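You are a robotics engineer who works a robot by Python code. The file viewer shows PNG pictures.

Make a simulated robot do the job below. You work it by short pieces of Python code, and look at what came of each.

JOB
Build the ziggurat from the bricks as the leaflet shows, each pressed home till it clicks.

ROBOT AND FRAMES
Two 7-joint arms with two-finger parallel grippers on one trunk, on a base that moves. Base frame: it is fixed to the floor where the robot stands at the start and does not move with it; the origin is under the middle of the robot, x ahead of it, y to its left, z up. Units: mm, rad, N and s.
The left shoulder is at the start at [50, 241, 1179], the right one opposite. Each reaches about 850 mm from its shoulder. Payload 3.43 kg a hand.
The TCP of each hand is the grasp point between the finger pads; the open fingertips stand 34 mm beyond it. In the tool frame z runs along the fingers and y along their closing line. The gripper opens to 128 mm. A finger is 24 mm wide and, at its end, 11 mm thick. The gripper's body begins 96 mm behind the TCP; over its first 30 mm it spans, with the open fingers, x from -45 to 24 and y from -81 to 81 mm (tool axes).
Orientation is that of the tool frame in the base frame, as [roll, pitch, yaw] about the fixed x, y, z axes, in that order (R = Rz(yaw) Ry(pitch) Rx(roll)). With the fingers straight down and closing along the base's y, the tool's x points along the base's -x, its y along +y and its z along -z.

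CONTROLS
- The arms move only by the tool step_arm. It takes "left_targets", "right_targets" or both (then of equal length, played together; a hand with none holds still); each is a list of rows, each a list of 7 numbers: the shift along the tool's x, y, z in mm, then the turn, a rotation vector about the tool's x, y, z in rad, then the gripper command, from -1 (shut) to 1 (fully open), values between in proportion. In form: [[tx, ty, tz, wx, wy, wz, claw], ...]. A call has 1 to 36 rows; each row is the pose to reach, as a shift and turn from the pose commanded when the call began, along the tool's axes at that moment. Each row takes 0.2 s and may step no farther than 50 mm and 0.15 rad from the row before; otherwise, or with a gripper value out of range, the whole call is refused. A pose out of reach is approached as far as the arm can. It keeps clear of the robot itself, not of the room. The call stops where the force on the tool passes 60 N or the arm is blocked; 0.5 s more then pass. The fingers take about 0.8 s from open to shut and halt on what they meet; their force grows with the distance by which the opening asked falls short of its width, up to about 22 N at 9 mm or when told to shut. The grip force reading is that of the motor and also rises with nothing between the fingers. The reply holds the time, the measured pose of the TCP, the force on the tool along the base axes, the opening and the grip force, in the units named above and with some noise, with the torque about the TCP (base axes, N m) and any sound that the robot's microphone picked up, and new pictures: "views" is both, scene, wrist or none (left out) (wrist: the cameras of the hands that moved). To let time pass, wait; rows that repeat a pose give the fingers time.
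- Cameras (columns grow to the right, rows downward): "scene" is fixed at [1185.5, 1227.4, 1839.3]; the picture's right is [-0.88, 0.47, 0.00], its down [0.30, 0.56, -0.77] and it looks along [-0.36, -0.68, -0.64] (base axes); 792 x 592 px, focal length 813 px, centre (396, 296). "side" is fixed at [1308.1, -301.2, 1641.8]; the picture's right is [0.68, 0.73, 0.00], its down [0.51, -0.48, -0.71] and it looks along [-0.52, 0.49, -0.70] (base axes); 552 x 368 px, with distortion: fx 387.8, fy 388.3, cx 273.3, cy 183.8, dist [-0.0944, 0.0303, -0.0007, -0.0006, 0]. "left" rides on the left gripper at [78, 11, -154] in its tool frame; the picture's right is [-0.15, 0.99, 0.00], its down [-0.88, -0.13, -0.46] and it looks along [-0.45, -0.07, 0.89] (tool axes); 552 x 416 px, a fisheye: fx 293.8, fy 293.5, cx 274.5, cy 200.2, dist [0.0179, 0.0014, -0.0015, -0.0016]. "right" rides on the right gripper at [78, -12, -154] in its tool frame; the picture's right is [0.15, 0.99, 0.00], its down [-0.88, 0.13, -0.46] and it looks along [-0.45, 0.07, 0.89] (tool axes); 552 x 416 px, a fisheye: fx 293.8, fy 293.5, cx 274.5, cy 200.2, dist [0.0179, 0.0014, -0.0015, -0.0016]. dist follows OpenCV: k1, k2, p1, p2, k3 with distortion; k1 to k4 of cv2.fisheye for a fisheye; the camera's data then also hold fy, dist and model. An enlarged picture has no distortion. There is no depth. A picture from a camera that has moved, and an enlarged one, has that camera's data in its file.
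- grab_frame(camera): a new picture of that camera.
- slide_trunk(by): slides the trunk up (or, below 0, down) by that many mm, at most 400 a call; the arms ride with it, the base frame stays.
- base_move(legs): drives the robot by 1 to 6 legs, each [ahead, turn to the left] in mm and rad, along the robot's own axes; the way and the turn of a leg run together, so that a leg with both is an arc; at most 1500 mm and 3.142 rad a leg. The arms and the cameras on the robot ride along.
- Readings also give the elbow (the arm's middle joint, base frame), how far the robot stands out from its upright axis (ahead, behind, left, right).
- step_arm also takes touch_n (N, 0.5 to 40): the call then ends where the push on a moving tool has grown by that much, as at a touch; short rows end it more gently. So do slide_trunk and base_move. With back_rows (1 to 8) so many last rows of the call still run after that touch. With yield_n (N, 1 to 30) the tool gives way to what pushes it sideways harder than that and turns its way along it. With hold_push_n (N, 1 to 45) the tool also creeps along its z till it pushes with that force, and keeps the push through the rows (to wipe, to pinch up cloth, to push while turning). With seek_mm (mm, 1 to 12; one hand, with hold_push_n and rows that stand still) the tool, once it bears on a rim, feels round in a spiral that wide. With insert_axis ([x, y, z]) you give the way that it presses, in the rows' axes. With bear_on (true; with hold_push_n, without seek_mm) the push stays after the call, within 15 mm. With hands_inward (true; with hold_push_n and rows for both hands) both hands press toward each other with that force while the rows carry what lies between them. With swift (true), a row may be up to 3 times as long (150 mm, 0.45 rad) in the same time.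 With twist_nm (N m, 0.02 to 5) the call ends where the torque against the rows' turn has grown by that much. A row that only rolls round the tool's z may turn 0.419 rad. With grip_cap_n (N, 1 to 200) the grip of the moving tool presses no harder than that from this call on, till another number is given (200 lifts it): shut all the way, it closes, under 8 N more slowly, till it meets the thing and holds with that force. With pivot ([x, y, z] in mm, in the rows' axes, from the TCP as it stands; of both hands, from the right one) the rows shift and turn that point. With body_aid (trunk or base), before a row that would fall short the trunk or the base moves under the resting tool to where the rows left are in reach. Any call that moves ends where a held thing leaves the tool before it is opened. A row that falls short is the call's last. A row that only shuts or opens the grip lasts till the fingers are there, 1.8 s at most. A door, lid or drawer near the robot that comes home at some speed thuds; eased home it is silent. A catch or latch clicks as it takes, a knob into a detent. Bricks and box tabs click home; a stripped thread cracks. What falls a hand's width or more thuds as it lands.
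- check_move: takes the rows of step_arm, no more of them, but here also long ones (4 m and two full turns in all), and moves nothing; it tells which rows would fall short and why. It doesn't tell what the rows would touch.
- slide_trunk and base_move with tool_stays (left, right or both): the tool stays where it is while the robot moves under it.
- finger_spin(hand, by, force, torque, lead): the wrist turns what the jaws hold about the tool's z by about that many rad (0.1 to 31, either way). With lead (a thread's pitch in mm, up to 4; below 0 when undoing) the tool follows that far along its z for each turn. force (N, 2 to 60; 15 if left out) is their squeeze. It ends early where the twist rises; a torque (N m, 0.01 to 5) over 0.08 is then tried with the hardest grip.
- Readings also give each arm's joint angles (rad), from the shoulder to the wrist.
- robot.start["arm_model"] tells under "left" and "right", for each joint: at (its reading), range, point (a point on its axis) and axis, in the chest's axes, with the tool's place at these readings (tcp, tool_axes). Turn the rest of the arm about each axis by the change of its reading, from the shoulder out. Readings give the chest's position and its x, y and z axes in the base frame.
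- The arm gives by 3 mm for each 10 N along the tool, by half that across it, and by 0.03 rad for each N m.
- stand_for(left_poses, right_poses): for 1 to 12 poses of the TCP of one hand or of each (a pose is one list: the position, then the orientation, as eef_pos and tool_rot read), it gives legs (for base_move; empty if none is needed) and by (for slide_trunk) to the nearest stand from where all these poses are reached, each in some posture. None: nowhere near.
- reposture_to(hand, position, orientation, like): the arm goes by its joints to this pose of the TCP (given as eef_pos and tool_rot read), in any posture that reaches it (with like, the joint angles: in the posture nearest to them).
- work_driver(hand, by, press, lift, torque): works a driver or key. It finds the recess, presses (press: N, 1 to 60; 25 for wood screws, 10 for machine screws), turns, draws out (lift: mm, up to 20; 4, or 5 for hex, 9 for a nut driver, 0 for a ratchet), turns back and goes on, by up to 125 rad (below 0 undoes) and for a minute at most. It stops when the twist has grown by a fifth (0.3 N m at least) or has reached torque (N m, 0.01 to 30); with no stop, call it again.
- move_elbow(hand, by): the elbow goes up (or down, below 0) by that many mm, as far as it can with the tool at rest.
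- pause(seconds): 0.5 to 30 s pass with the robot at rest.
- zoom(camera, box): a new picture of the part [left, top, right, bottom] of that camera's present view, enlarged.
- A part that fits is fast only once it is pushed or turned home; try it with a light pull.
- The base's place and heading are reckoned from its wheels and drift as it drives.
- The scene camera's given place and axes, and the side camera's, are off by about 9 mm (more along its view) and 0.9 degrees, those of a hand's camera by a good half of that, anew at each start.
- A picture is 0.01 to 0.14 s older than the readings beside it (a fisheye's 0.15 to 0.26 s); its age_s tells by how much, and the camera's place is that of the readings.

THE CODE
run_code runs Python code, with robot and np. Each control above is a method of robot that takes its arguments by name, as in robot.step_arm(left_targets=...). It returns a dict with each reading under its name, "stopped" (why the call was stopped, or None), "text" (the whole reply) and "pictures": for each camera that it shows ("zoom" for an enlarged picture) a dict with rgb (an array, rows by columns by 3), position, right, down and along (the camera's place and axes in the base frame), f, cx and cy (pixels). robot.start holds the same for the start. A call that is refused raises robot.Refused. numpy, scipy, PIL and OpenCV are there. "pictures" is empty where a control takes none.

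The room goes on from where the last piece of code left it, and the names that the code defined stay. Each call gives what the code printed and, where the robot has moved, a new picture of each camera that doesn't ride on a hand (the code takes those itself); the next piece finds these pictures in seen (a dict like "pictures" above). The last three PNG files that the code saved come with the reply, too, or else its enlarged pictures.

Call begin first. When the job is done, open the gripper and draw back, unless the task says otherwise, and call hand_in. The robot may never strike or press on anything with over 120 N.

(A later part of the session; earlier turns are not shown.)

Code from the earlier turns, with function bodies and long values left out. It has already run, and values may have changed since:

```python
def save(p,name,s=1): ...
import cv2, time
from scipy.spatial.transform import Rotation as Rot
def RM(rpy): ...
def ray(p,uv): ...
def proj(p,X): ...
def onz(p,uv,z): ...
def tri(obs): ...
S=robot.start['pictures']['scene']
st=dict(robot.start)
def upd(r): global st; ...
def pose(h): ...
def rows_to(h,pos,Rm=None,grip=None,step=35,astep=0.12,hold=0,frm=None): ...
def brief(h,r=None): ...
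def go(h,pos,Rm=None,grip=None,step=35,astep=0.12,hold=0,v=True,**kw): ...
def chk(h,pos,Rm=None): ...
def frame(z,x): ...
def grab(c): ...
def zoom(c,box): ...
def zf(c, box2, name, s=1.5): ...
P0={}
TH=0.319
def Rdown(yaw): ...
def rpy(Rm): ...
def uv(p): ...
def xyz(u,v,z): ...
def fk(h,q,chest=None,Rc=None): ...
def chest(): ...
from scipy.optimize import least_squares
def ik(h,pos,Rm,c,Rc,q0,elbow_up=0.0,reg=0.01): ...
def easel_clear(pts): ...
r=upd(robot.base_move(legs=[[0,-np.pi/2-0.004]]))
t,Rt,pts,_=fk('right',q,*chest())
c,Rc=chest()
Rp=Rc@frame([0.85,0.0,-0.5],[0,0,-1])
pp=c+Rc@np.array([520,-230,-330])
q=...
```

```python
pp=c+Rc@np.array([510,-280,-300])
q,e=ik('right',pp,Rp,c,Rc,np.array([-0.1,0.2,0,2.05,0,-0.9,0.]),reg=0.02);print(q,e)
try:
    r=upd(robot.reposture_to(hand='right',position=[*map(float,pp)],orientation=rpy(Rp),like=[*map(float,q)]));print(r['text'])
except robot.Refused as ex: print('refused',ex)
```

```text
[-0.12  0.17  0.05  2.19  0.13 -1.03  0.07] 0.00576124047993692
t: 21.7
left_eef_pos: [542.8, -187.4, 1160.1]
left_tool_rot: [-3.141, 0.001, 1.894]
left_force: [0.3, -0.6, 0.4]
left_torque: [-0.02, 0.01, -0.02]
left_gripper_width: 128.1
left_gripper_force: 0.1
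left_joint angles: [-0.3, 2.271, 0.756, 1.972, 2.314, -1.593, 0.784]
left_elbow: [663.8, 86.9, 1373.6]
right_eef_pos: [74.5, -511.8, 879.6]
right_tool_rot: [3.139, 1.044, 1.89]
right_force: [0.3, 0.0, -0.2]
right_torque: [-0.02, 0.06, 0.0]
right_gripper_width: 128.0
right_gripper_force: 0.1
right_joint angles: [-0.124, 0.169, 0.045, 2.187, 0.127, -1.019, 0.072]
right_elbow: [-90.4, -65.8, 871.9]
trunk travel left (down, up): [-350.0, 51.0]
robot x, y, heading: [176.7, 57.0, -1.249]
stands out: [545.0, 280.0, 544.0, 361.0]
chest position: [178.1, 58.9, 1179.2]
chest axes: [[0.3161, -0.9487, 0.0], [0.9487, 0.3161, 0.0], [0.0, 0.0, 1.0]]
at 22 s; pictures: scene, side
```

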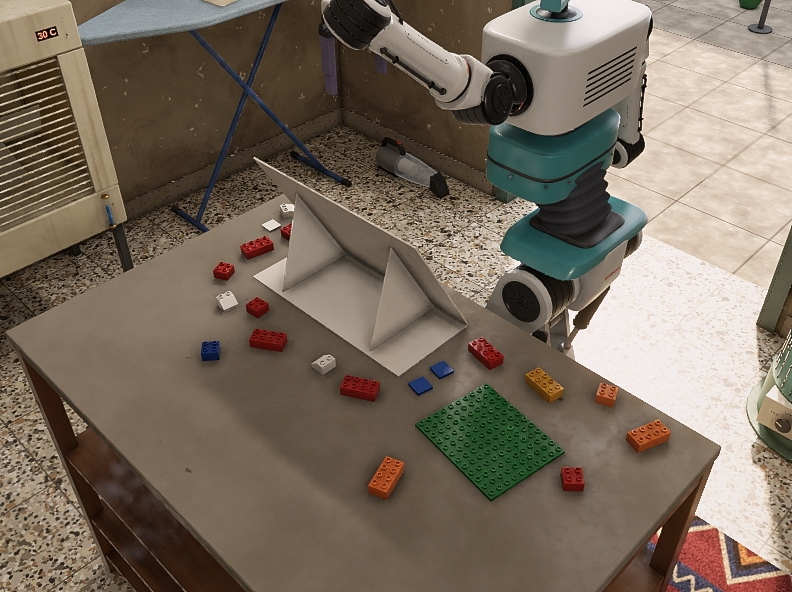

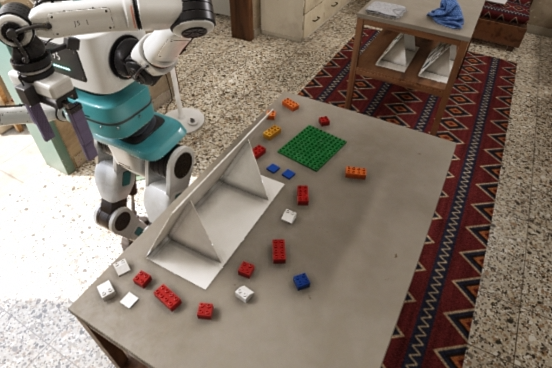

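```python
r=upd(robot.base_move(legs=[[-620,0]]));print(r['stopped'],r['robot x, y, heading'],uv(np.r_[r['robot x, y, heading'][:2],0]));brief('left')
c,Rc=chest()
q0=np.array(st['left_joint angles'])
for n,p in dict(ctr=xyz(765,285,850),far=xyz(845,200,840),near=xyz(690,370,840),hi=xyz(765,285,1000)).items():
    for yaw in [TH-np.pi/2,TH]:
        q,e=ik('left',p,Rdown(yaw),c,Rc,q0,elbow_up=0.01,reg=0.01); pts=fk('left',q,c,Rc)[2]
        print(n,round(yaw,2),q,round(e,1),uv(pts[3]).round())
chk('left',xyz(765,285,1000),Rdown(TH-np.pi/2))
```

```text
None [-21.4, 645.0, -1.251] [181.96 619.17   0.  ]
left t 25.3 pos [344.0, 396.5, 1159.5] rot [3.139, 0.0, 1.889] F [-0.4, 0.4, -0.2] w 128.1 gf 0.0 stopped: None
ctr -1.25 [-1.1   1.48  0.86  1.6   1.52 -1.32 -0.03] 0.0 [ 735.  575. 1160.]
ctr 0.32 [-1.1   1.48  0.86  1.6   1.52 -1.32  1.54] 0.0 [ 735.  575. 1160.]
far -1.25 [ 1.    1.24 -1.07  0.88  1.46 -1.42 -0.4 ] 0.1 [ 712.  466. 1122.]
far 0.32 [ 0.99  1.24 -1.06  0.88  1.46 -1.43  1.17] 0.0 [ 712.  466. 1122.]
near -1.25 [-1.1   1.14  0.91  2.07  1.29 -1.46  0.14] 0.0 [ 713.  667. 1114.]
near 0.32 [-0.49  2.39 -0.71  2.07  2.52 -0.26  1.21] 0.0 [ 646.  453. 1362.]
hi -1.25 [-0.99  1.47  1.24  1.63  1.53 -1.81 -0.03] 0.0 [ 735.  576. 1166.]
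hi 0.32 [-0.99  1.47  1.23  1.63  1.53 -1.81  1.54] 0.0 [ 735.  576. 1165.]
every row is in reach
at 25 s; pictures: scene, side
```

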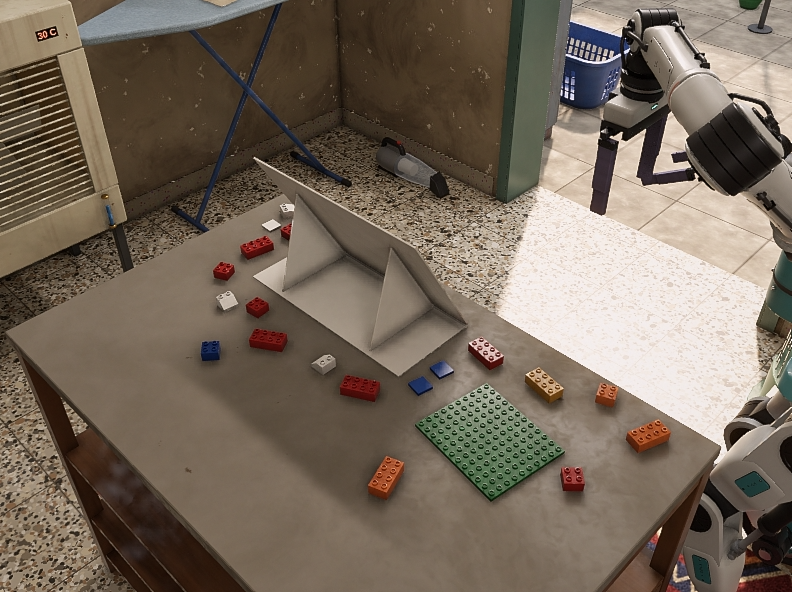

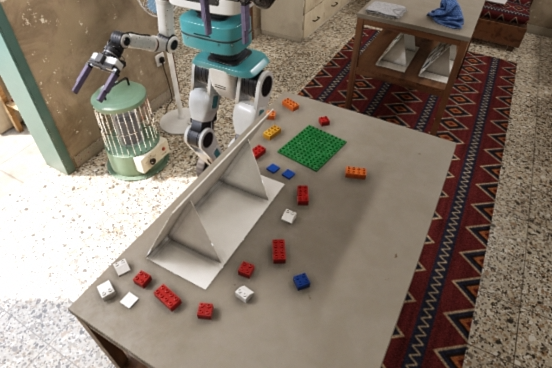

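```python
H='left'
def jq(): print('q',st['left_joint angles'],'elbow',uv(np.array(st['left_elbow'])).round(),'chest',st['chest position'])
go(H,xyz(765,285,1000),Rdown(TH-np.pi/2),hold=2);jq()
l1=grab('left');save(l1,'l.png',2)
```

```text
left t 28.6 pos [635.1, 510.4, 999.2] rot [3.139, 0.0, 1.889] F [0.1, -0.3, -0.7] w 128.1 gf 0.1 stopped: None
q [-0.248, 1.375, 0.621, 1.637, 1.391, -1.944, -0.052] elbow [ 729.  563. 1129.] chest [-21.1, 646.0, 1180.7]
at 29 s; pictures: scene, side, l.png
```

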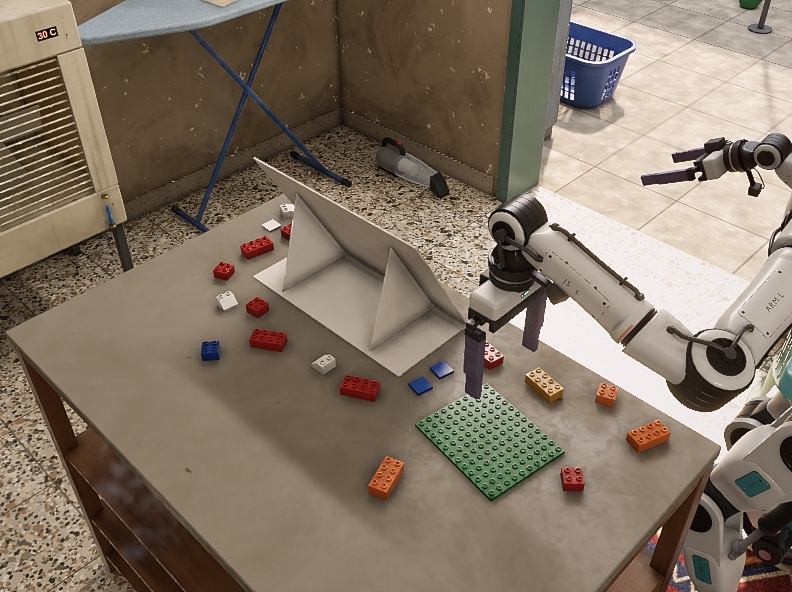

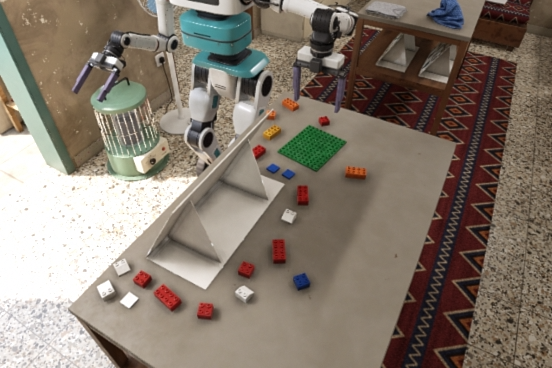

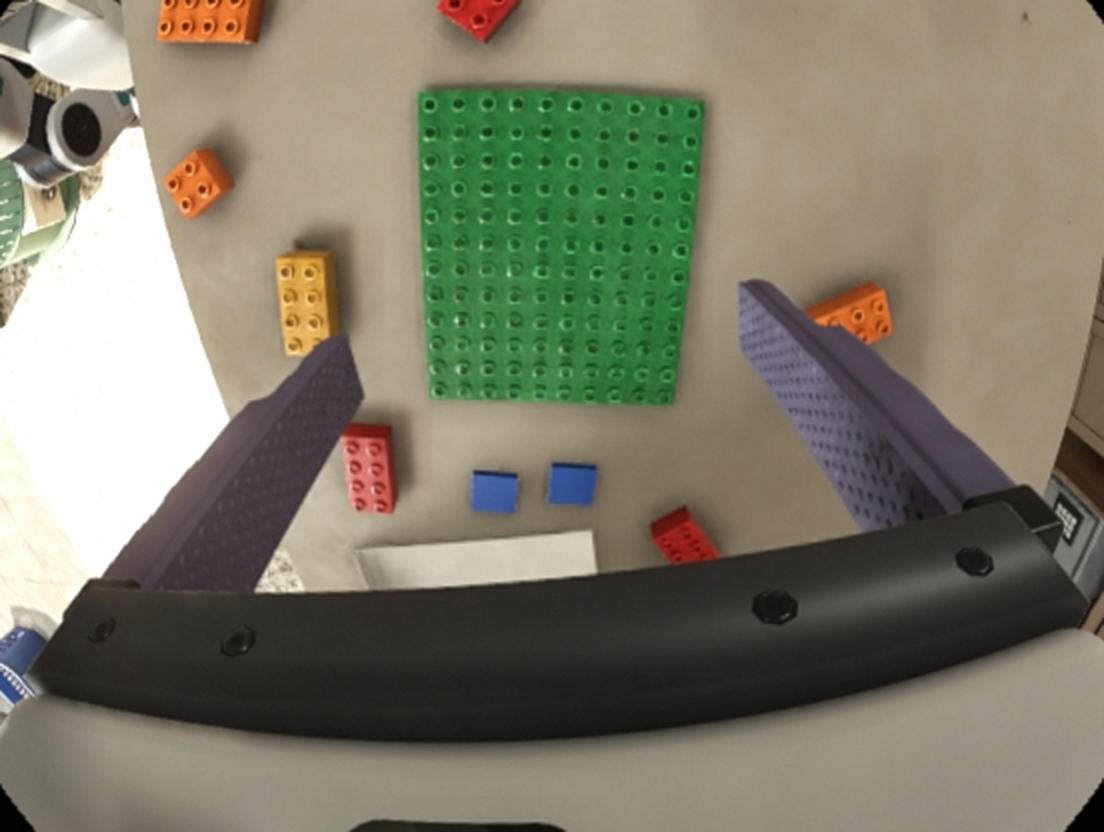

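```python
z=zoom('left',[195,35,365,205]);save(z,'a.png',2);print({k:v for k,v in z.items() if k!='rgb'},z['rgb'].shape)
z2=zoom('left',[230,80,322,172]);save(z2,'b.png',2);print({k:v for k,v in z2.items() if k!='rgb'},z2['rgb'].shape)
p,Rt=pose(H)
np.set_printoptions(precision=4)
for c_ in (l1,z,z2): print(Rt.T@(c_['position']-p),Rt.T@c_['right'],Rt.T@c_['down'],Rt.T@c_['along'])
print(l1['position'],z['position'],z2['position'],p)
r=robot.grab_frame(camera='left');print(r.keys())
r=robot.pause(seconds=0.5);print(r['text'])
np.set_printoptions(precision=2)
```

```text
{'position': array([ 622.7,  588.6, 1152.2]), 'right': array([ 0.99,  0.17, -0.  ]), 'down': array([ 0.15, -0.88,  0.46]), 'along': array([ 0.08, -0.45, -0.89]), 'f': 829.2, 'cx': 256.9, 'cy': 537.7, 'age_s': 0.19} (552, 552, 3)
{'position': array([ 622.7,  588.6, 1152.2]), 'right': array([ 0.99,  0.17, -0.  ]), 'down': array([ 0.15, -0.88,  0.46]), 'along': array([ 0.08, -0.45, -0.89]), 'f': 1623.6, 'cx': 266.7, 'cy': 708.5, 'age_s': 0.19} (552, 552, 3)
[  78.1538   13.0848 -152.9666] [-0.1477  0.989   0.0036] [-0.8805 -0.1299 -0.4559] [-0.4505 -0.0706  0.89  ]
[  78.1538   13.0848 -152.9666] [-0.1477  0.989   0.0036] [-0.8805 -0.1299 -0.4559] [-0.4505 -0.0706  0.89  ]
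[  78.1538   13.0848 -152.9666] [-0.1477  0.989   0.0036] [-0.8805 -0.1299 -0.4559] [-0.4505 -0.0706  0.89  ]
[ 622.7  588.6 1152.2] [ 622.7  588.6 1152.2] [ 622.7  588.6 1152.2] [635.1 510.4 999.2]
dict_keys(['stopped', 'text', 'taken', 'pictures'])
t: 29.1
left_eef_pos: [635.2, 510.4, 999.4]
left_tool_rot: [3.139, 0.0, 1.889]
left_force: [0.5, -0.4, -0.6]
left_mean force: [-0.03, -0.16, 0.17]
left_torque: [-0.01, -0.01, 0.01]
left_gripper_width: 128.1
left_gripper_force: 0.2
left_joint angles: [-0.248, 1.374, 0.621, 1.637, 1.391, -1.944, -0.052]
left_elbow: [515.5, 763.4, 1128.7]
right_eef_pos: [-125.8, 74.4, 878.9]
right_tool_rot: [-3.141, 1.045, 1.891]
right_force: [-0.2, 0.1, -0.2]
right_mean force: [0.24, 0.38, -0.12]
right_torque: [0.0, -0.01, 0.0]
right_gripper_width: 128.0
right_gripper_force: 0.1
right_joint angles: [-0.124, 0.171, 0.045, 2.183, 0.127, -1.016, 0.072]
right_elbow: [-294.7, 524.1, 875.4]
trunk travel left (down, up): [-350.0, 51.0]
robot x, y, heading: [-21.6, 645.4, -1.251]
stands out: [545.0, 280.0, 663.0, 361.0]
chest position: [-21.2, 646.0, 1180.7]
chest axes: [[0.3117, -0.9502, 0.0], [0.9502, 0.3117, 0.0], [0.0, 0.0, 1.0]]
at 29 s; pictures: scene, side, a.png, b.png
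```

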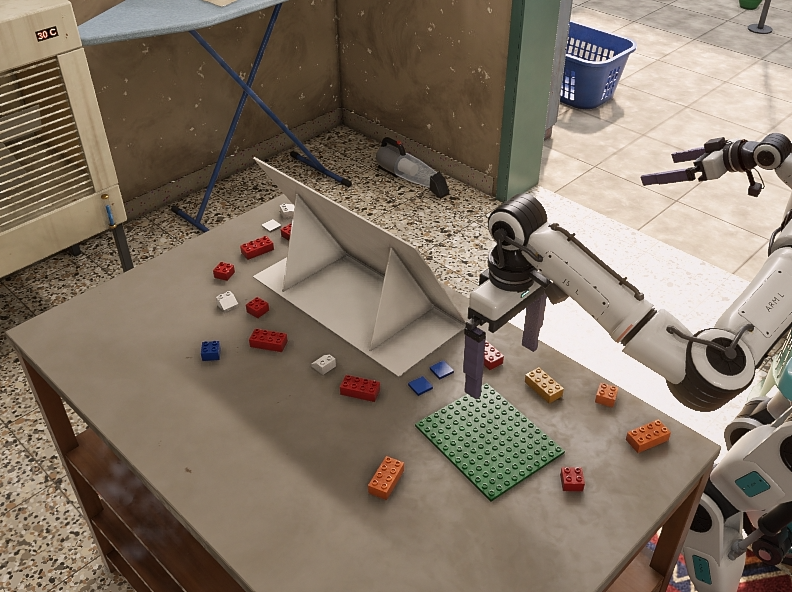

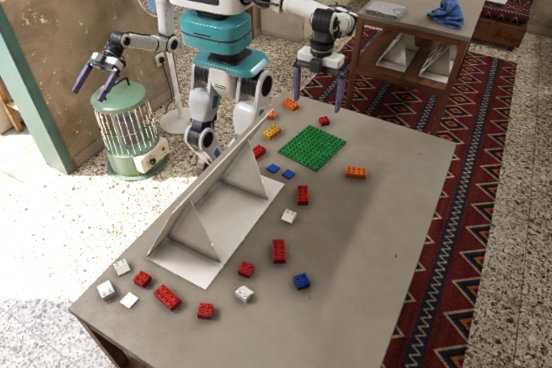

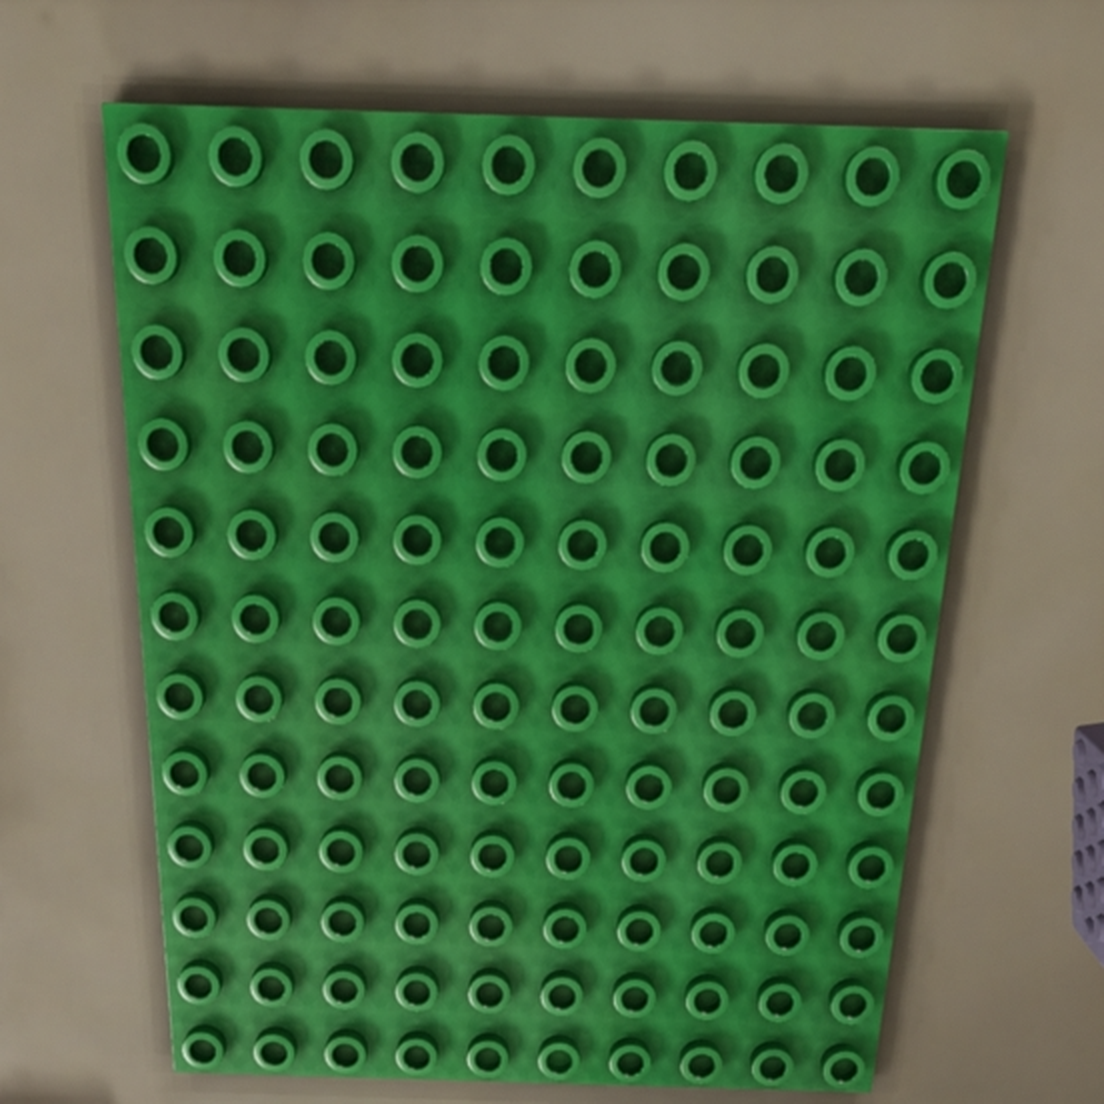

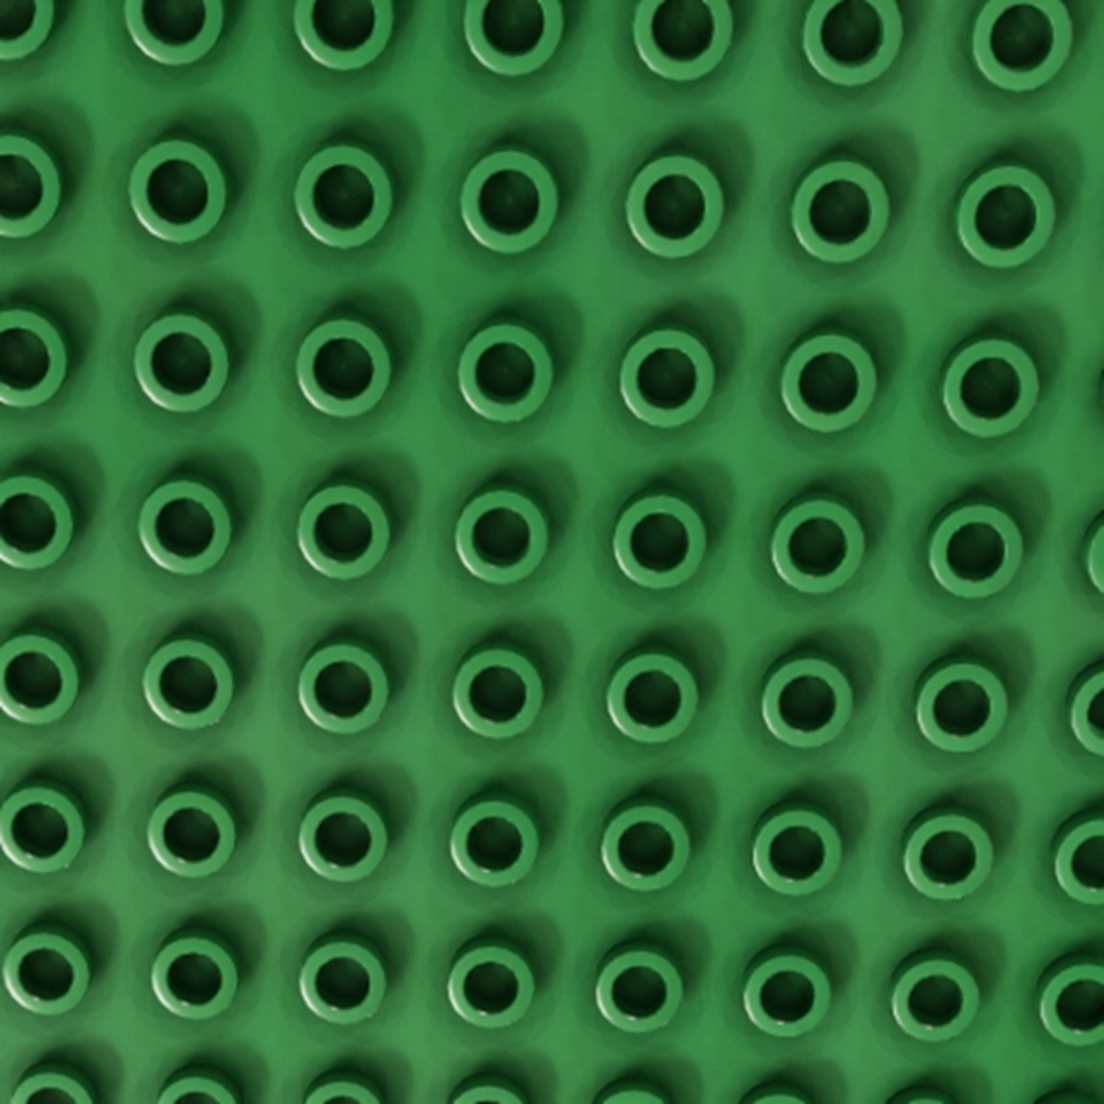

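```python
from scipy.ndimage import map_coordinates, gaussian_filter
def Tm(R,t): T=np.eye(4);T[:3,:3]=R;T[:3,3]=t;return T
def ap(T,X): return np.asarray(X,float)@T[:3,:3].T+T[:3,3]
inv=np.linalg.inv
def Rz(a): return Rot.from_euler('z',a).as_matrix()
def camT(p):
    M=np.stack([p['right'],p['down'],p['along']],1); u_,_,v_=np.linalg.svd(M); return Tm(u_@v_,p['position'])
def pj(p,Xc):
    # points in the camera frame -> pixels
    Xc=np.asarray(Xc,float); sh=Xc.shape[:-1]; c=Xc.reshape(-1,3)
    if p.get('model')=='fisheye':
        r=np.hypot(c[:,0],c[:,1]); th=np.arctan2(r,c[:,2]); k=p['dist']
        s=th*(1+k[0]*th**2+k[1]*th**4+k[2]*th**6+k[3]*th**8)/np.maximum(r,1e-9)
        o=np.stack([c[:,0]*s*p['f']+p['cx'],c[:,1]*s*p['fy']+p['cy']],1)
    else: o=np.stack([c[:,0]/c[:,2]*p['f']+p['cx'],c[:,1]/c[:,2]*p['f']+p['cy']],1)
    return o.reshape(*sh,2)
def samp(img,px): return map_coordinates(img,[px[...,1],px[...,0]],order=1,cval=np.nan)
def gray(p):
    if 'g' not in p: p['g']=np.asarray(p['rgb'],float).max(2)*0.5+np.asarray(p['rgb'],float).mean(2)*0.5
    return p['g']
RH=3.0;RS=4.7
def stud_find(p,T,c,rng=4.0,res=0.2):
    # T: object->camera ; c: stud top centre (object frame). returns measured centre (object frame), score, rms
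    g=gray(p); n=int((rng+RS+0.3)/res); a=np.arange(-n,n+1)*res
    X,Y=np.meshgrid(a,a); P=np.stack([X+c[0],Y+c[1],0*X+c[2]],-1)
    im=samp(g,pj(p,ap(T,P)))
    k=int((RS-0.3)/res); b=np.arange(-k,k+1)*res; r=np.hypot(*np.meshgrid(b,b))
    if np.isnan(im[n-k:n+k+1,n-k:n+k+1]).any(): return None
    im=np.where(np.isnan(im),np.nanmean(im),im); im=np.log(im+15).astype('float32')
    tp=np.clip((r-RH)/0.5,-0.5,0.5).astype('float32'); mk=((r<RS-0.4)).astype('float32')
    cc=cv2.matchTemplate(im,tp,cv2.TM_CCOEFF_NORMED,mask=mk); cc[~np.isfinite(cc)]=0
    iy,ix=np.unravel_index(np.argmax(cc),cc.shape); sc=cc[iy,ix]
    c0=np.array([c[0]+(ix+k-n)*res,c[1]+(iy+k-n)*res])
    th=np.linspace(0,2*np.pi,36,endpoint=False); rr=np.arange(RH-1.1,RH+1.1,0.05); dirs=np.stack([np.cos(th),np.sin(th)],1)
    Q=c0+dirs[:,None]*rr[None,:,None]; Q=np.concatenate([Q,np.full(Q.shape[:2]+(1,),c[2])],-1)
    pr=samp(g,pj(p,ap(T,Q)))
    if np.isnan(pr).any(): return None
    d=gaussian_filter(np.sqrt(pr+5),(0,3),order=(0,1),mode='nearest'); re=rr[np.argmax(d,1)]; E=c0+dirs*re[:,None]
    s=least_squares(lambda x:np.linalg.norm(E-x[:2],axis=1)-x[2],[*c0,RH],loss='cauchy',f_scale=0.08)
    return np.array([*s.x[:2],c[2]]),sc,np.median(np.abs(s.fun)),s.x[2]
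def measure(p,T,C,rng=4.0,smin=0.7,rmax=0.12):
    out=[]
    for c in C:
        m=stud_find(p,T,c,rng)
        if m is not None and m[1]>smin and m[2]<rmax and abs(m[3]-RH)<0.45: out.append((np.array(c,float),pj(p,ap(T,m[0])),m[1],m[2],m[3]))
    return out
def dT(x): return Tm(Rot.from_rotvec(x[3:6]).as_matrix(),x[:3])
def pnp(obs,T0):
    # obs: list of (pic, measurements)
    def res(x):
        T=T0@dT(x); o=[]
        for p,ms in obs:
            if ms:
                Xc=ap(T,np.array([m[0] for m in ms])); o.append(((pj(p,Xc)-np.array([m[1] for m in ms]))*Xc[:,2:]/p['f']).ravel())
        return np.concatenate(o)
    s=least_squares(res,np.zeros(6),loss='soft_l1',f_scale=0.1,x_scale=[1,1,1,.01,.01,.01])
    return T0@dT(s.x),np.sqrt(np.mean(s.fun**2))
PITCH=16.0;SH=4.5;BH=19.2
def sxy(i,j): return np.array([(i-5.5)*PITCH,(4.5-j)*PITCH])
PL=np.array([[*sxy(i,j),SH] for i in range(12) for j in range(10)])
obj=np.array([[*sxy(*ij),SH] for ij in [(0,9),(0,0),(11,9),(11,0)]]); px=np.array([(143,153),(963,179),(202,1049),(844,1068)])/2.
K=np.array([[z['f'],0,z['cx']],[0,z['f'],z['cy']],[0,0,1]])
ok,rv,tv=cv2.solvePnP(obj,px,K,None,flags=cv2.SOLVEPNP_IPPE)
T0=Tm(cv2.Rodrigues(rv)[0],tv.ravel())
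t0=time.time();ms=measure(z,T0,PL);print(len(ms),time.time()-t0,np.mean([m[2:] for m in ms],0))
T1,e=pnp([(z,ms)],T0);print(e,camT(z)@T1)
ms2=measure(z2,T1,PL);T2,e=pnp([(z2,ms2)],T1);print(len(ms2),np.mean([m[2:] for m in ms2],0),e,camT(z)@T2)
ms3=measure(l1,T1,PL,smin=.5,rmax=.3);T3,e=pnp([(l1,ms3)],T1);print(len(ms3),e,camT(z)@T3)
for i in range(6):
    r=upd(robot.pause(seconds=0.5)); g_=grab('left'); p,Rt=pose(H); print(r['left_eef_pos'],r['left_tool_rot'],g_['position'],Rt.T@(g_['position']-p))
```

```text
36 2.056518316268921 [0.91 0.07 2.86]
2.9840858530984566 [[  0.99   0.14  -0.   640.04]
 [  0.14  -0.99  -0.01 512.01]
 [ -0.     0.01  -1.   824.01]
 [  0.     0.     0.     1.  ]]
37 [0.95 0.02 2.91] 0.008082178657185485 [[  0.99   0.14   0.01 639.98]
 [  0.14  -0.99   0.01 511.85]
 [  0.01  -0.01  -1.   823.96]
 [  0.     0.     0.     1.  ]]
36 0.5825365865450465 [[  0.99   0.14   0.01 639.39]
 [  0.14  -0.99   0.   512.3 ]
 [  0.01   0.    -1.   823.97]
 [  0.     0.     0.     1.  ]]
[635.2, 510.4, 999.3] [3.139, 0.0, 1.889] [ 622.7  588.7 1152.2] [  78.28   13.02 -152.87]
[635.1, 510.5, 999.2] [3.139, 0.0, 1.889] [ 622.7  588.7 1152.2] [  78.15   13.08 -152.97]
[635.1, 510.5, 999.3] [3.139, 0.0, 1.889] [ 622.7  588.7 1152.2] [  78.15   13.08 -152.87]
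[635.2, 510.4, 999.3] [3.139, 0.0, 1.889] [ 622.7  588.7 1152.2] [  78.28   13.02 -152.87]
[635.2, 510.4, 999.3] [3.139, 0.0, 1.889] [ 622.7  588.7 1152.2] [  78.28   13.02 -152.87]
[635.2, 510.4, 999.3] [3.139, 0.0, 1.889] [ 622.7  588.7 1152.2] [  78.28   13.02 -152.87]
at 32 s; pictures: scene, side
```

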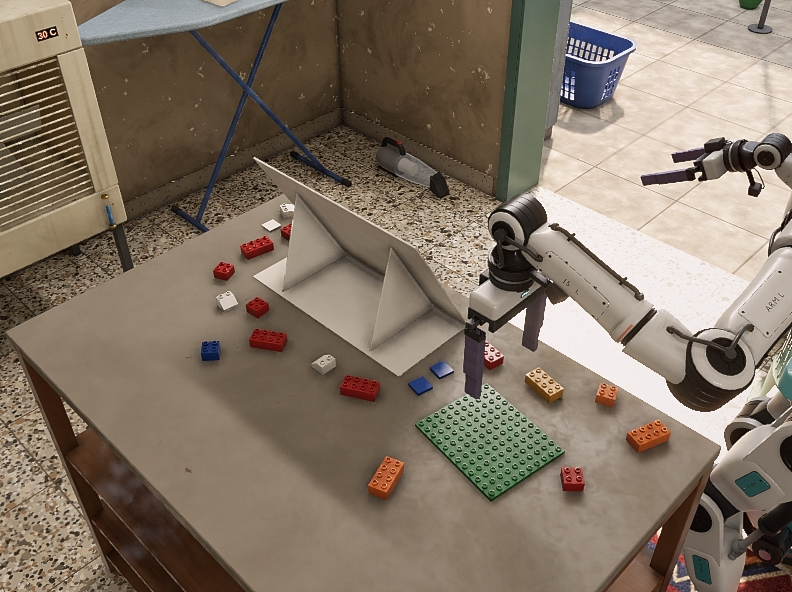

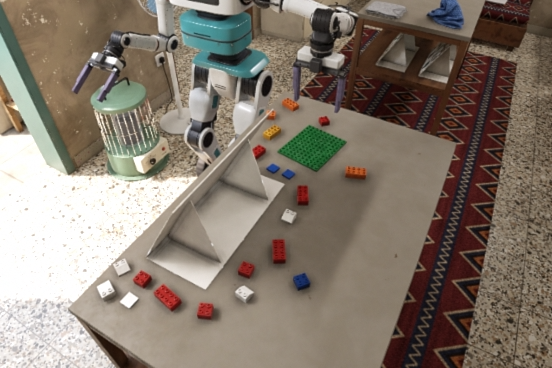

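```python
W=onz(z,px,805); ex=(W[2]+W[3]-W[0]-W[1]);ex/=np.linalg.norm(ex)
Tw=Tm(Rz(np.arctan2(ex[1],ex[0])),W.mean(0)-[0,0,SH]); T0=inv(camT(z))@Tw
T0,e=pnp([(z,[(o,q_) for o,q_ in zip(obj,px)])],T0);print(e)
t0=time.time();ms=measure(z,T0,PL);print(len(ms),time.time()-t0,np.mean([m[2:] for m in ms],0))
np.set_printoptions(precision=3)
T1,e=pnp([(z,ms)],T0);print(e,camT(z)@T1)
ms2=measure(z2,T1,PL);T2,e=pnp([(z2,ms2)],T1);print(len(ms2),np.mean([m[2:] for m in ms2],0),e,camT(z)@T2)
ms3=measure(l1,T1,PL,smin=.5,rmax=.3);T3,e=pnp([(l1,ms3)],T1);print(len(ms3),e,camT(z)@T3)
```

```text
0.08862756866503728
120 1.2867605686187744 [0.95 0.04 2.87]
0.01743888145801801 [[  0.142   0.99   -0.007 640.033]
 [ -0.99    0.141  -0.007 511.983]
 [ -0.006   0.008   1.    815.184]
 [  0.      0.      0.      1.   ]]
37 [0.957 0.021 2.91 ] 0.007053596518533609 [[  0.141   0.99   -0.007 640.04 ]
 [ -0.99    0.141  -0.007 511.916]
 [ -0.006   0.008   1.    814.953]
 [  0.      0.      0.      1.   ]]
31 0.7798888682056566 [[  0.143   0.99   -0.014 639.479]
 [ -0.99    0.143  -0.001 512.331]
 [  0.001   0.014   1.    814.641]
 [  0.      0.      0.      1.   ]]
at 32 s; pictures: none, as the robot has not moved
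```

```python
FE={k:l1[k] for k in ('f','fy','cx','cy','dist','model')}
def toolT(): p,Rt=pose(H); return Tm(Rt,p)
def zbox(Xc,pad=6,minw=92,maxw=240):
    q=pj(FE,Xc); q=q[(q[:,0]>0)&(q[:,0]<552)&(q[:,1]>0)&(q[:,1]<290)]
    lo=q.min(0)-pad;hi=q.max(0)+pad;c=(lo+hi)/2;w=np.clip(max(hi-lo),minw,maxw)
    c=np.clip(c,[w/2,w/2],[552-w/2,416-w/2]); return [c[0]-w/2,c[1]-w/2,c[0]+w/2,c[1]+w/2]
TPW=camT(z)@T1
def settle(s=0.5): return upd(robot.pause(seconds=s))
def cal_view():
    settle(); g_=grab('left'); T0=inv(camT(g_))@TPW
    zz=zoom('left',zbox(ap(T0,PL)))
    ms=measure(zz,T0,PL[::3],rng=7,smin=.8); T,e=pnp([(zz,ms)],T0)
    ms=measure(zz,T,PL,rng=1.5,smin=.8); T,e=pnp([(zz,ms)],T)
    print(len(ms),round(e,3),(camT(zz)@T)[:3,3],Rot.from_matrix((camT(zz)@T)[:3,:3]).as_euler('xyz'),inv(toolT())[:3]@np.r_[zz['position'],1])
    return dict(T=T,cam=camT(zz),tool=toolT(),q=list(st['left_joint angles']),chest=chest(),n=len(ms),e=e,pic=zz)
CAL=[cal_view()]
pc=TPW[:3,3]; YP=np.arctan2(TPW[1,1],TPW[0,1]); print('YP',YP)
for dyaw,zz_ in [(-np.pi/2,930),(-np.pi/4,930),(0,930),(np.pi/4,930),(np.pi/2,930)]:
    Rm=Rdown(YP+dyaw); go(H,np.r_[pc[:2],zz_]-Rm[:,0]*15,Rm,v=False); jq(); CAL.append(cal_view())
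```

```text
120 0.016 [639.574 513.155 815.448] [ 0.008  0.005 -1.428] [  78.249   13.116 -152.867]
YP 0.14193504996911435
q [-0.318, 1.386, 0.459, 1.588, 1.403, -1.709, -0.236] elbow [ 728.  566. 1130.] chest [-21.3, 646.0, 1180.2]
120 0.021 [641.192 513.323 815.773] [ 0.01   0.003 -1.427] [  77.789   12.307 -153.345]
q [-0.283, 1.379, 0.44, 1.555, 1.382, -1.717, 0.513] elbow [ 731.  563. 1129.] chest [-21.1, 646.1, 1180.5]
119 0.034 [635.579 508.949 816.338] [ 0.003  0.008 -1.43 ] [  76.685   13.356 -154.555]
q [-0.279, 1.299, 0.52, 1.574, 1.3, -1.794, 1.267] elbow [ 723.  574. 1101.] chest [-21.1, 646.0, 1180.5]
99 0.021 [644.957 519.591 816.058] [-0.005  0.011 -1.428] [  79.079   11.668 -153.886]
q [-0.319, 1.25, 0.604, 1.625, 1.264, -1.841, 2.051] elbow [ 721.  582. 1092.] chest [-20.3, 645.3, 1178.5]
110 0.03 [634.031 511.273 816.245] [-0.009  0.004 -1.428] [  78.014   11.86  -153.832]
q [-0.363, 1.227, 0.653, 1.679, 1.265, -1.857, 2.862] elbow [ 723.  585. 1087.] chest [-20.6, 645.5, 1178.8]
110 0.022 [639.827 509.28  815.865] [-0.01  -0.004 -1.428] [  76.777   12.179 -154.592]
at 43 s; pictures: scene, side, 084_zoom.png, 088_zoom.png, 092_zoom.png
```

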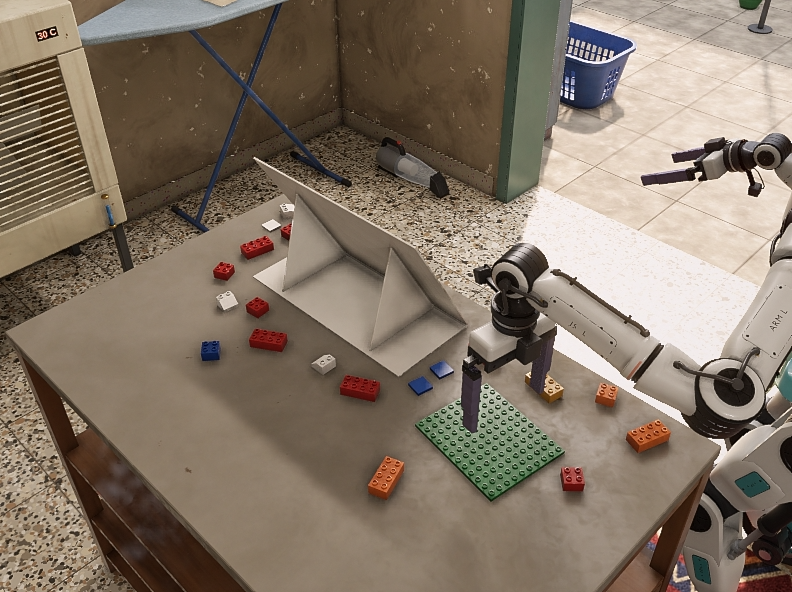

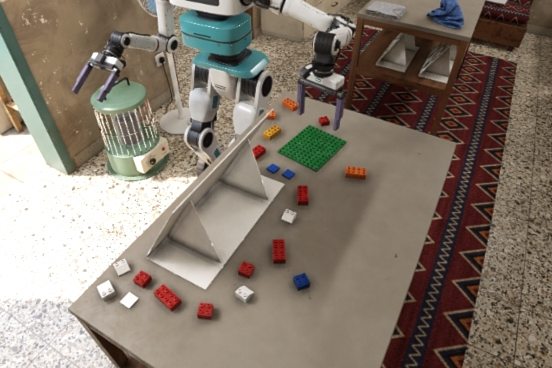

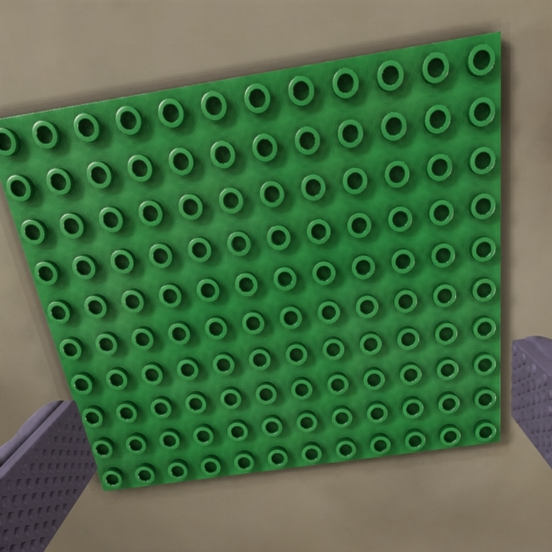

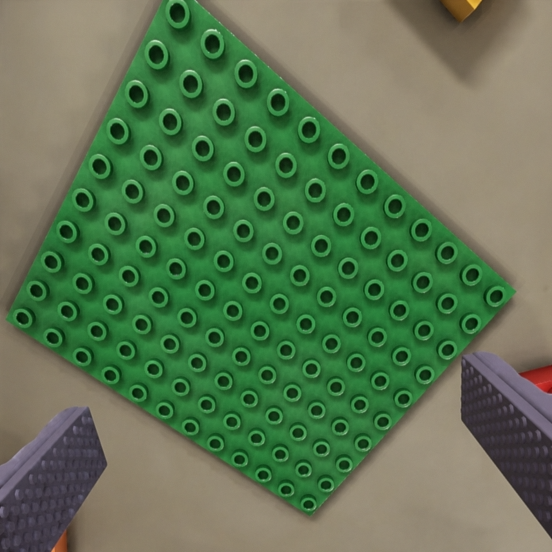

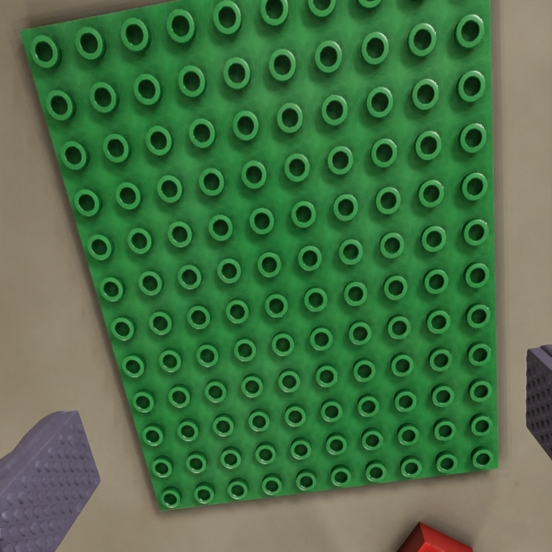

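```python
def best_shift(zz,T):
    G=np.array([[*sxy(i,j),SH] for i in range(-1,13) for j in range(-1,11)])
    ms=measure(zz,T,G,rng=1.5,smin=.8); P=np.array([m[0] for m in ms])
    best=max([(np.sum((abs(P[:,0]-16*a)<90)&(abs(P[:,1]-16*b)<74)),-abs(a)-abs(b),a,b) for a in(-1,0,1) for b in(-1,0,1)])
    T=T@Tm(np.eye(3),[16*best[2],16*best[3],0]); ms=measure(zz,T,PL,rng=1.5,smin=.8); T,e=pnp([(zz,ms)],T)
    return T,len(ms),e
for c_ in CAL:
    c_['T'],c_['n'],c_['e']=best_shift(c_['pic'],c_['T']); print(c_['n'],(c_['cam']@c_['T'])[:3,3])
def solve_he(CAL,key,X0):
    def res(x):
        X=X0@dT(x[:6]); Wp=TPW@dT(x[6:12]); o=[]
        for c_ in CAL:
            E=inv(Wp)@c_[key]@X@c_['T']; o+= [*E[:3,3],*(150*Rot.from_matrix(E[:3,:3]).as_rotvec())]
        return np.r_[o,0.05*x[2]]
    s=least_squares(res,np.zeros(12),x_scale=[1,1,1,.01,.01,.01]*2)
    return X0@dT(s.x[:6]),TPW@dT(s.x[6:]),s.fun[:-1].reshape(-1,6),s.x
X0=inv(CAL[0]['tool'])@CAL[0]['cam']
XC,TPW,rs,x=solve_he(CAL,'cam',np.eye(4));print(x,'\n',rs,'\n',TPW)
def cal_view():
    settle(); g_=grab('left'); T0=inv(camT(g_)@XC)@TPW
    zz=zoom('left',zbox(ap(T0,PL)))
    ms=measure(zz,T0,PL[::3],rng=6,smin=.8); T,e=pnp([(zz,ms)],T0)
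    T,n,e=best_shift(zz,T)
    print(n,round(e,3),(camT(zz)@XC@T)[:3,3])
    return dict(T=T,cam=camT(zz),tool=toolT(),q=list(st['left_joint angles']),chest=chest(),n=n,e=e,pic=zz)
pc=TPW[:3,3]
for dyaw,tx,ty,d in [(0,0,0,150),(0,0.3,0,130),(0,-0.3,0,130),(0,0,0.3,130),(0,0,-0.3,130),(-np.pi/2,0,0.3,130),(-np.pi/2,0.3,0,130),(-np.pi/2,-0.3,0,130),(-np.pi*0.85,0,0,120),(-np.pi/2,0,0,90)]:
    Rm=Rdown(YP+dyaw)@Rot.from_rotvec([tx,ty,0]).as_matrix(); go(H,pc-Rm[:,2]*d-Rm[:,0]*10,Rm,v=False); CAL.append(cal_view())
jq()
for key,x0 in (('cam',np.eye(4)),('tool',X0)):
    X_,W_,rs,x=solve_he(CAL,key,x0);print(key,x,'\n',rs,'\n',rs.std(0),'\n',W_,'\n',X_)
save(CAL[-1]['pic'],'a.png')
```

```text
120 [639.574 513.155 815.448]
120 [641.193 513.323 815.773]
119 [635.579 508.949 816.342]
119 [631.394 501.482 815.946]
118 [636.302 495.436 816.178]
114 [642.11  493.446 815.915]
[ 2.27   8.364  2.004 -0.005  0.    -0.02   9.135  0.889  3.199 -0.009 -0.006  0.019] 
 [[-0.395 -0.149 -0.488 -0.034 -0.037 -0.008]
 [-0.5    0.188 -0.15   0.1   -0.099  0.176]
 [ 0.607  0.954  0.418 -0.09  -0.166 -0.26 ]
 [ 0.529 -0.907  0.061 -0.064  0.231 -0.005]
 [ 0.143  0.611  0.279  0.12   0.031 -0.01 ]
 [-0.385 -0.697 -0.121 -0.032  0.04   0.108]] 
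 [[  0.16    0.987   0.001 642.182]
 [ -0.987   0.16    0.    503.044]
 [  0.     -0.001   1.    818.336]
 [  0.      0.      0.      1.   ]]
120 0.02 [641.648 504.462 819.48 ]
120 0.019 [641.441 506.083 817.866]
120 0.023 [643.431 500.371 817.09 ]
120 0.019 [646.368 502.706 817.818]
120 0.025 [637.357 501.733 817.978]
120 0.018 [642.549 501.351 818.188]
120 0.02 [645.715 504.941 818.289]
120 0.023 [638.259 502.916 817.562]
120 0.028 [643.1   503.032 818.675]
120 0.025 [640.926 503.039 817.468]
q [-0.628, 1.48, 0.595, 1.581, 1.497, -1.534, -0.218] elbow [ 735.  562. 1159.] chest [-21.7, 645.2, 1180.0]
cam [  3.42    3.081  12.741  -0.006  -0.006  -0.008  -0.218   0.064 -11.888   0.      0.     -0.014] 
 [[ 0.214 -0.273 -0.527 -0.148 -0.156 -0.044]
 [ 0.047  0.162 -0.194 -0.021 -0.22   0.141]
 [ 0.851  1.161  0.374 -0.153 -0.3   -0.295]
 [ 0.514 -0.784  0.018 -0.067  0.13  -0.041]
 [-0.024  0.516  0.231  0.14   0.001 -0.046]
 [-0.39  -1.107 -0.173 -0.032  0.064  0.073]
 [-1.443 -0.091  1.097  0.061  0.296  0.14 ]
 [ 0.465 -0.079 -0.036 -0.036  0.013 -0.168]
 [-0.64   1.112 -0.707  0.049 -0.049  0.106]
 [ 1.05   0.687 -0.084  0.04  -0.115  0.356]
 [ 0.565 -1.186  0.221  0.05   0.131  0.023]
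 [-1.341  0.273  0.266  0.321  0.038  0.185]
 [-0.79   0.343  0.392 -0.101  0.084 -0.182]
 [-0.052 -0.324 -0.256 -0.165  0.123  0.039]
 [ 0.631  0.691  0.293  0.063 -0.026 -0.023]
 [ 0.344 -1.101 -0.914 -0.002 -0.014 -0.265]] 
 [0.718 0.736 0.468 0.119 0.143 0.167] 
 [[  0.147   0.989   0.    642.203]
 [ -0.989   0.147  -0.    503.266]
 [ -0.     -0.      1.    806.448]
 [  0.      0.      0.      1.   ]] 
 [[ 1.     0.008 -0.006  3.42 ]
 [-0.008  1.     0.006  3.081]
 [ 0.006 -0.005  1.    12.741]
 [ 0.     0.     0.     1.   ]]
tool [  2.56    4.354  12.225  -0.004  -0.004  -0.006   0.089  -0.01  -11.814   0.      0.     -0.016] 
 [[ 0.275 -0.078  0.319  0.369  0.08   0.168]
 [-0.323 -0.723  0.239 -0.258 -0.056  0.037]
 [ 0.309 -0.565 -0.505 -0.243  0.013 -0.155]
 [ 0.164  0.488 -0.089 -0.204  0.013 -0.107]
 [-0.843  0.314  0.14  -0.121  0.065 -0.136]
 [ 0.052 -0.383 -0.903  0.276  0.044  0.218]
 [ 0.79  -0.078  0.27   0.206  0.03   0.084]
 [-0.438 -0.329  0.481 -0.068 -0.053 -0.091]
 [-0.284  0.128 -0.379  0.049  0.128  0.152]
 [-0.295 -0.636  0.393 -0.264 -0.253 -0.136]
 [ 0.248  0.531 -0.392 -0.034  0.254 -0.147]
 [ 0.764  0.74   0.749  0.041 -0.216  0.36 ]
 [-0.037  0.46  -0.125  0.01   0.075 -0.249]
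 [ 0.263 -0.105  0.288  0.19  -0.196 -0.195]
 [ 0.035  0.528 -0.153  0.136  0.087  0.173]
 [-0.679 -0.293 -0.335 -0.085 -0.016  0.023]] 
 [0.446 0.453 0.419 0.19  0.128 0.171] 
 [[  0.144   0.99    0.001 642.179]
 [ -0.99    0.144  -0.    502.952]
 [ -0.     -0.001   1.    806.522]
 [  0.      0.      0.      1.   ]] 
 [[  -0.144   -0.879   -0.454   68.524]
 [   0.989   -0.124   -0.075   14.221]
 [   0.01    -0.46     0.888 -143.968]
 [   0.       0.       0.       1.   ]]
at 68 s; pictures: scene, side, a.png
```

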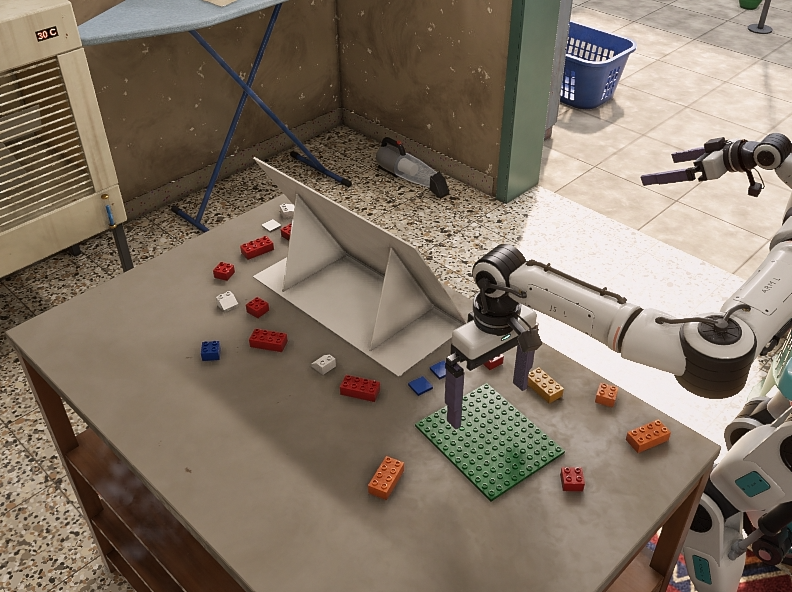

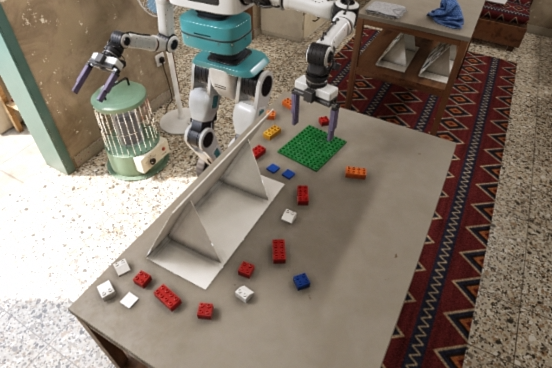

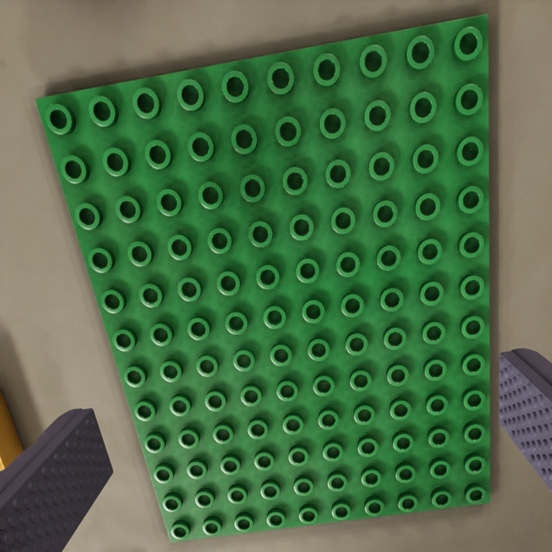

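```python
XT=X_.copy(); TPW=W_.copy(); YP=np.arctan2(TPW[1,1],TPW[0,1]); ZT=800.0
np.set_printoptions(precision=2)
def gw(w): return float(np.clip(w/64.-1,-1,1))
def camW(): return toolT()@XT
def rect(p,Tc,ctr,zpl,half=60,res=0.2,yaw=0.):
    # top view of the plane z=zpl; image right = +x', image up = +y' (axes turned by yaw)
    a=np.arange(-half,half+1e-6,res); X,Y=np.meshgrid(a,-a)
    P=np.stack([X,Y,0*X],-1)@Rz(yaw).T+np.array([ctr[0],ctr[1],zpl])
    q=pj(p,ap(inv(Tc),P)).astype('float32')
    return cv2.remap(np.ascontiguousarray(p['rgb']).astype('uint8'),q[...,0],q[...,1],cv2.INTER_LINEAR)
def zoom_at(pw,half=50,minw=92):
    Tc=camW(); C=np.array([[pw[0]+a,pw[1]+b,pw[2]] for a,b in((-half,0),(half,0),(0,half),(0,-half))])
    return zoom('left',zbox(ap(inv(Tc),C),pad=2,minw=minw)),Tc
p=P0['R8a'].copy()
go(H,[p[0]-5,p[1]+15,930],Rdown(YP-np.pi/2),grip=gw(50),hold=3);jq()
settle()
g_=grab('left');save(g_,'a.png',2)
zz,Tc=zoom_at([p[0],p[1],820],60);save(zz,'b.png',1.5)
q=proj(S,pose(H)[0])[0]; save(zoom('scene',[q[0]-80,q[1]-60,q[0]+80,q[1]+60]),'c.png')
```

```text
left t 70.3 pos [532.4, 358.4, 929.8] rot [3.139, -0.002, 1.719] F [0.2, -0.3, -0.3] w 49.6 gf 0.1 stopped: None
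q [-0.894, 2.011, 0.632, 1.658, 1.824, -1.248, 0.187] elbow [ 699.  448. 1257.] chest [-20.9, 646.4, 1178.6]
at 71 s; pictures: scene, side, a.png, b.png, c.png
```

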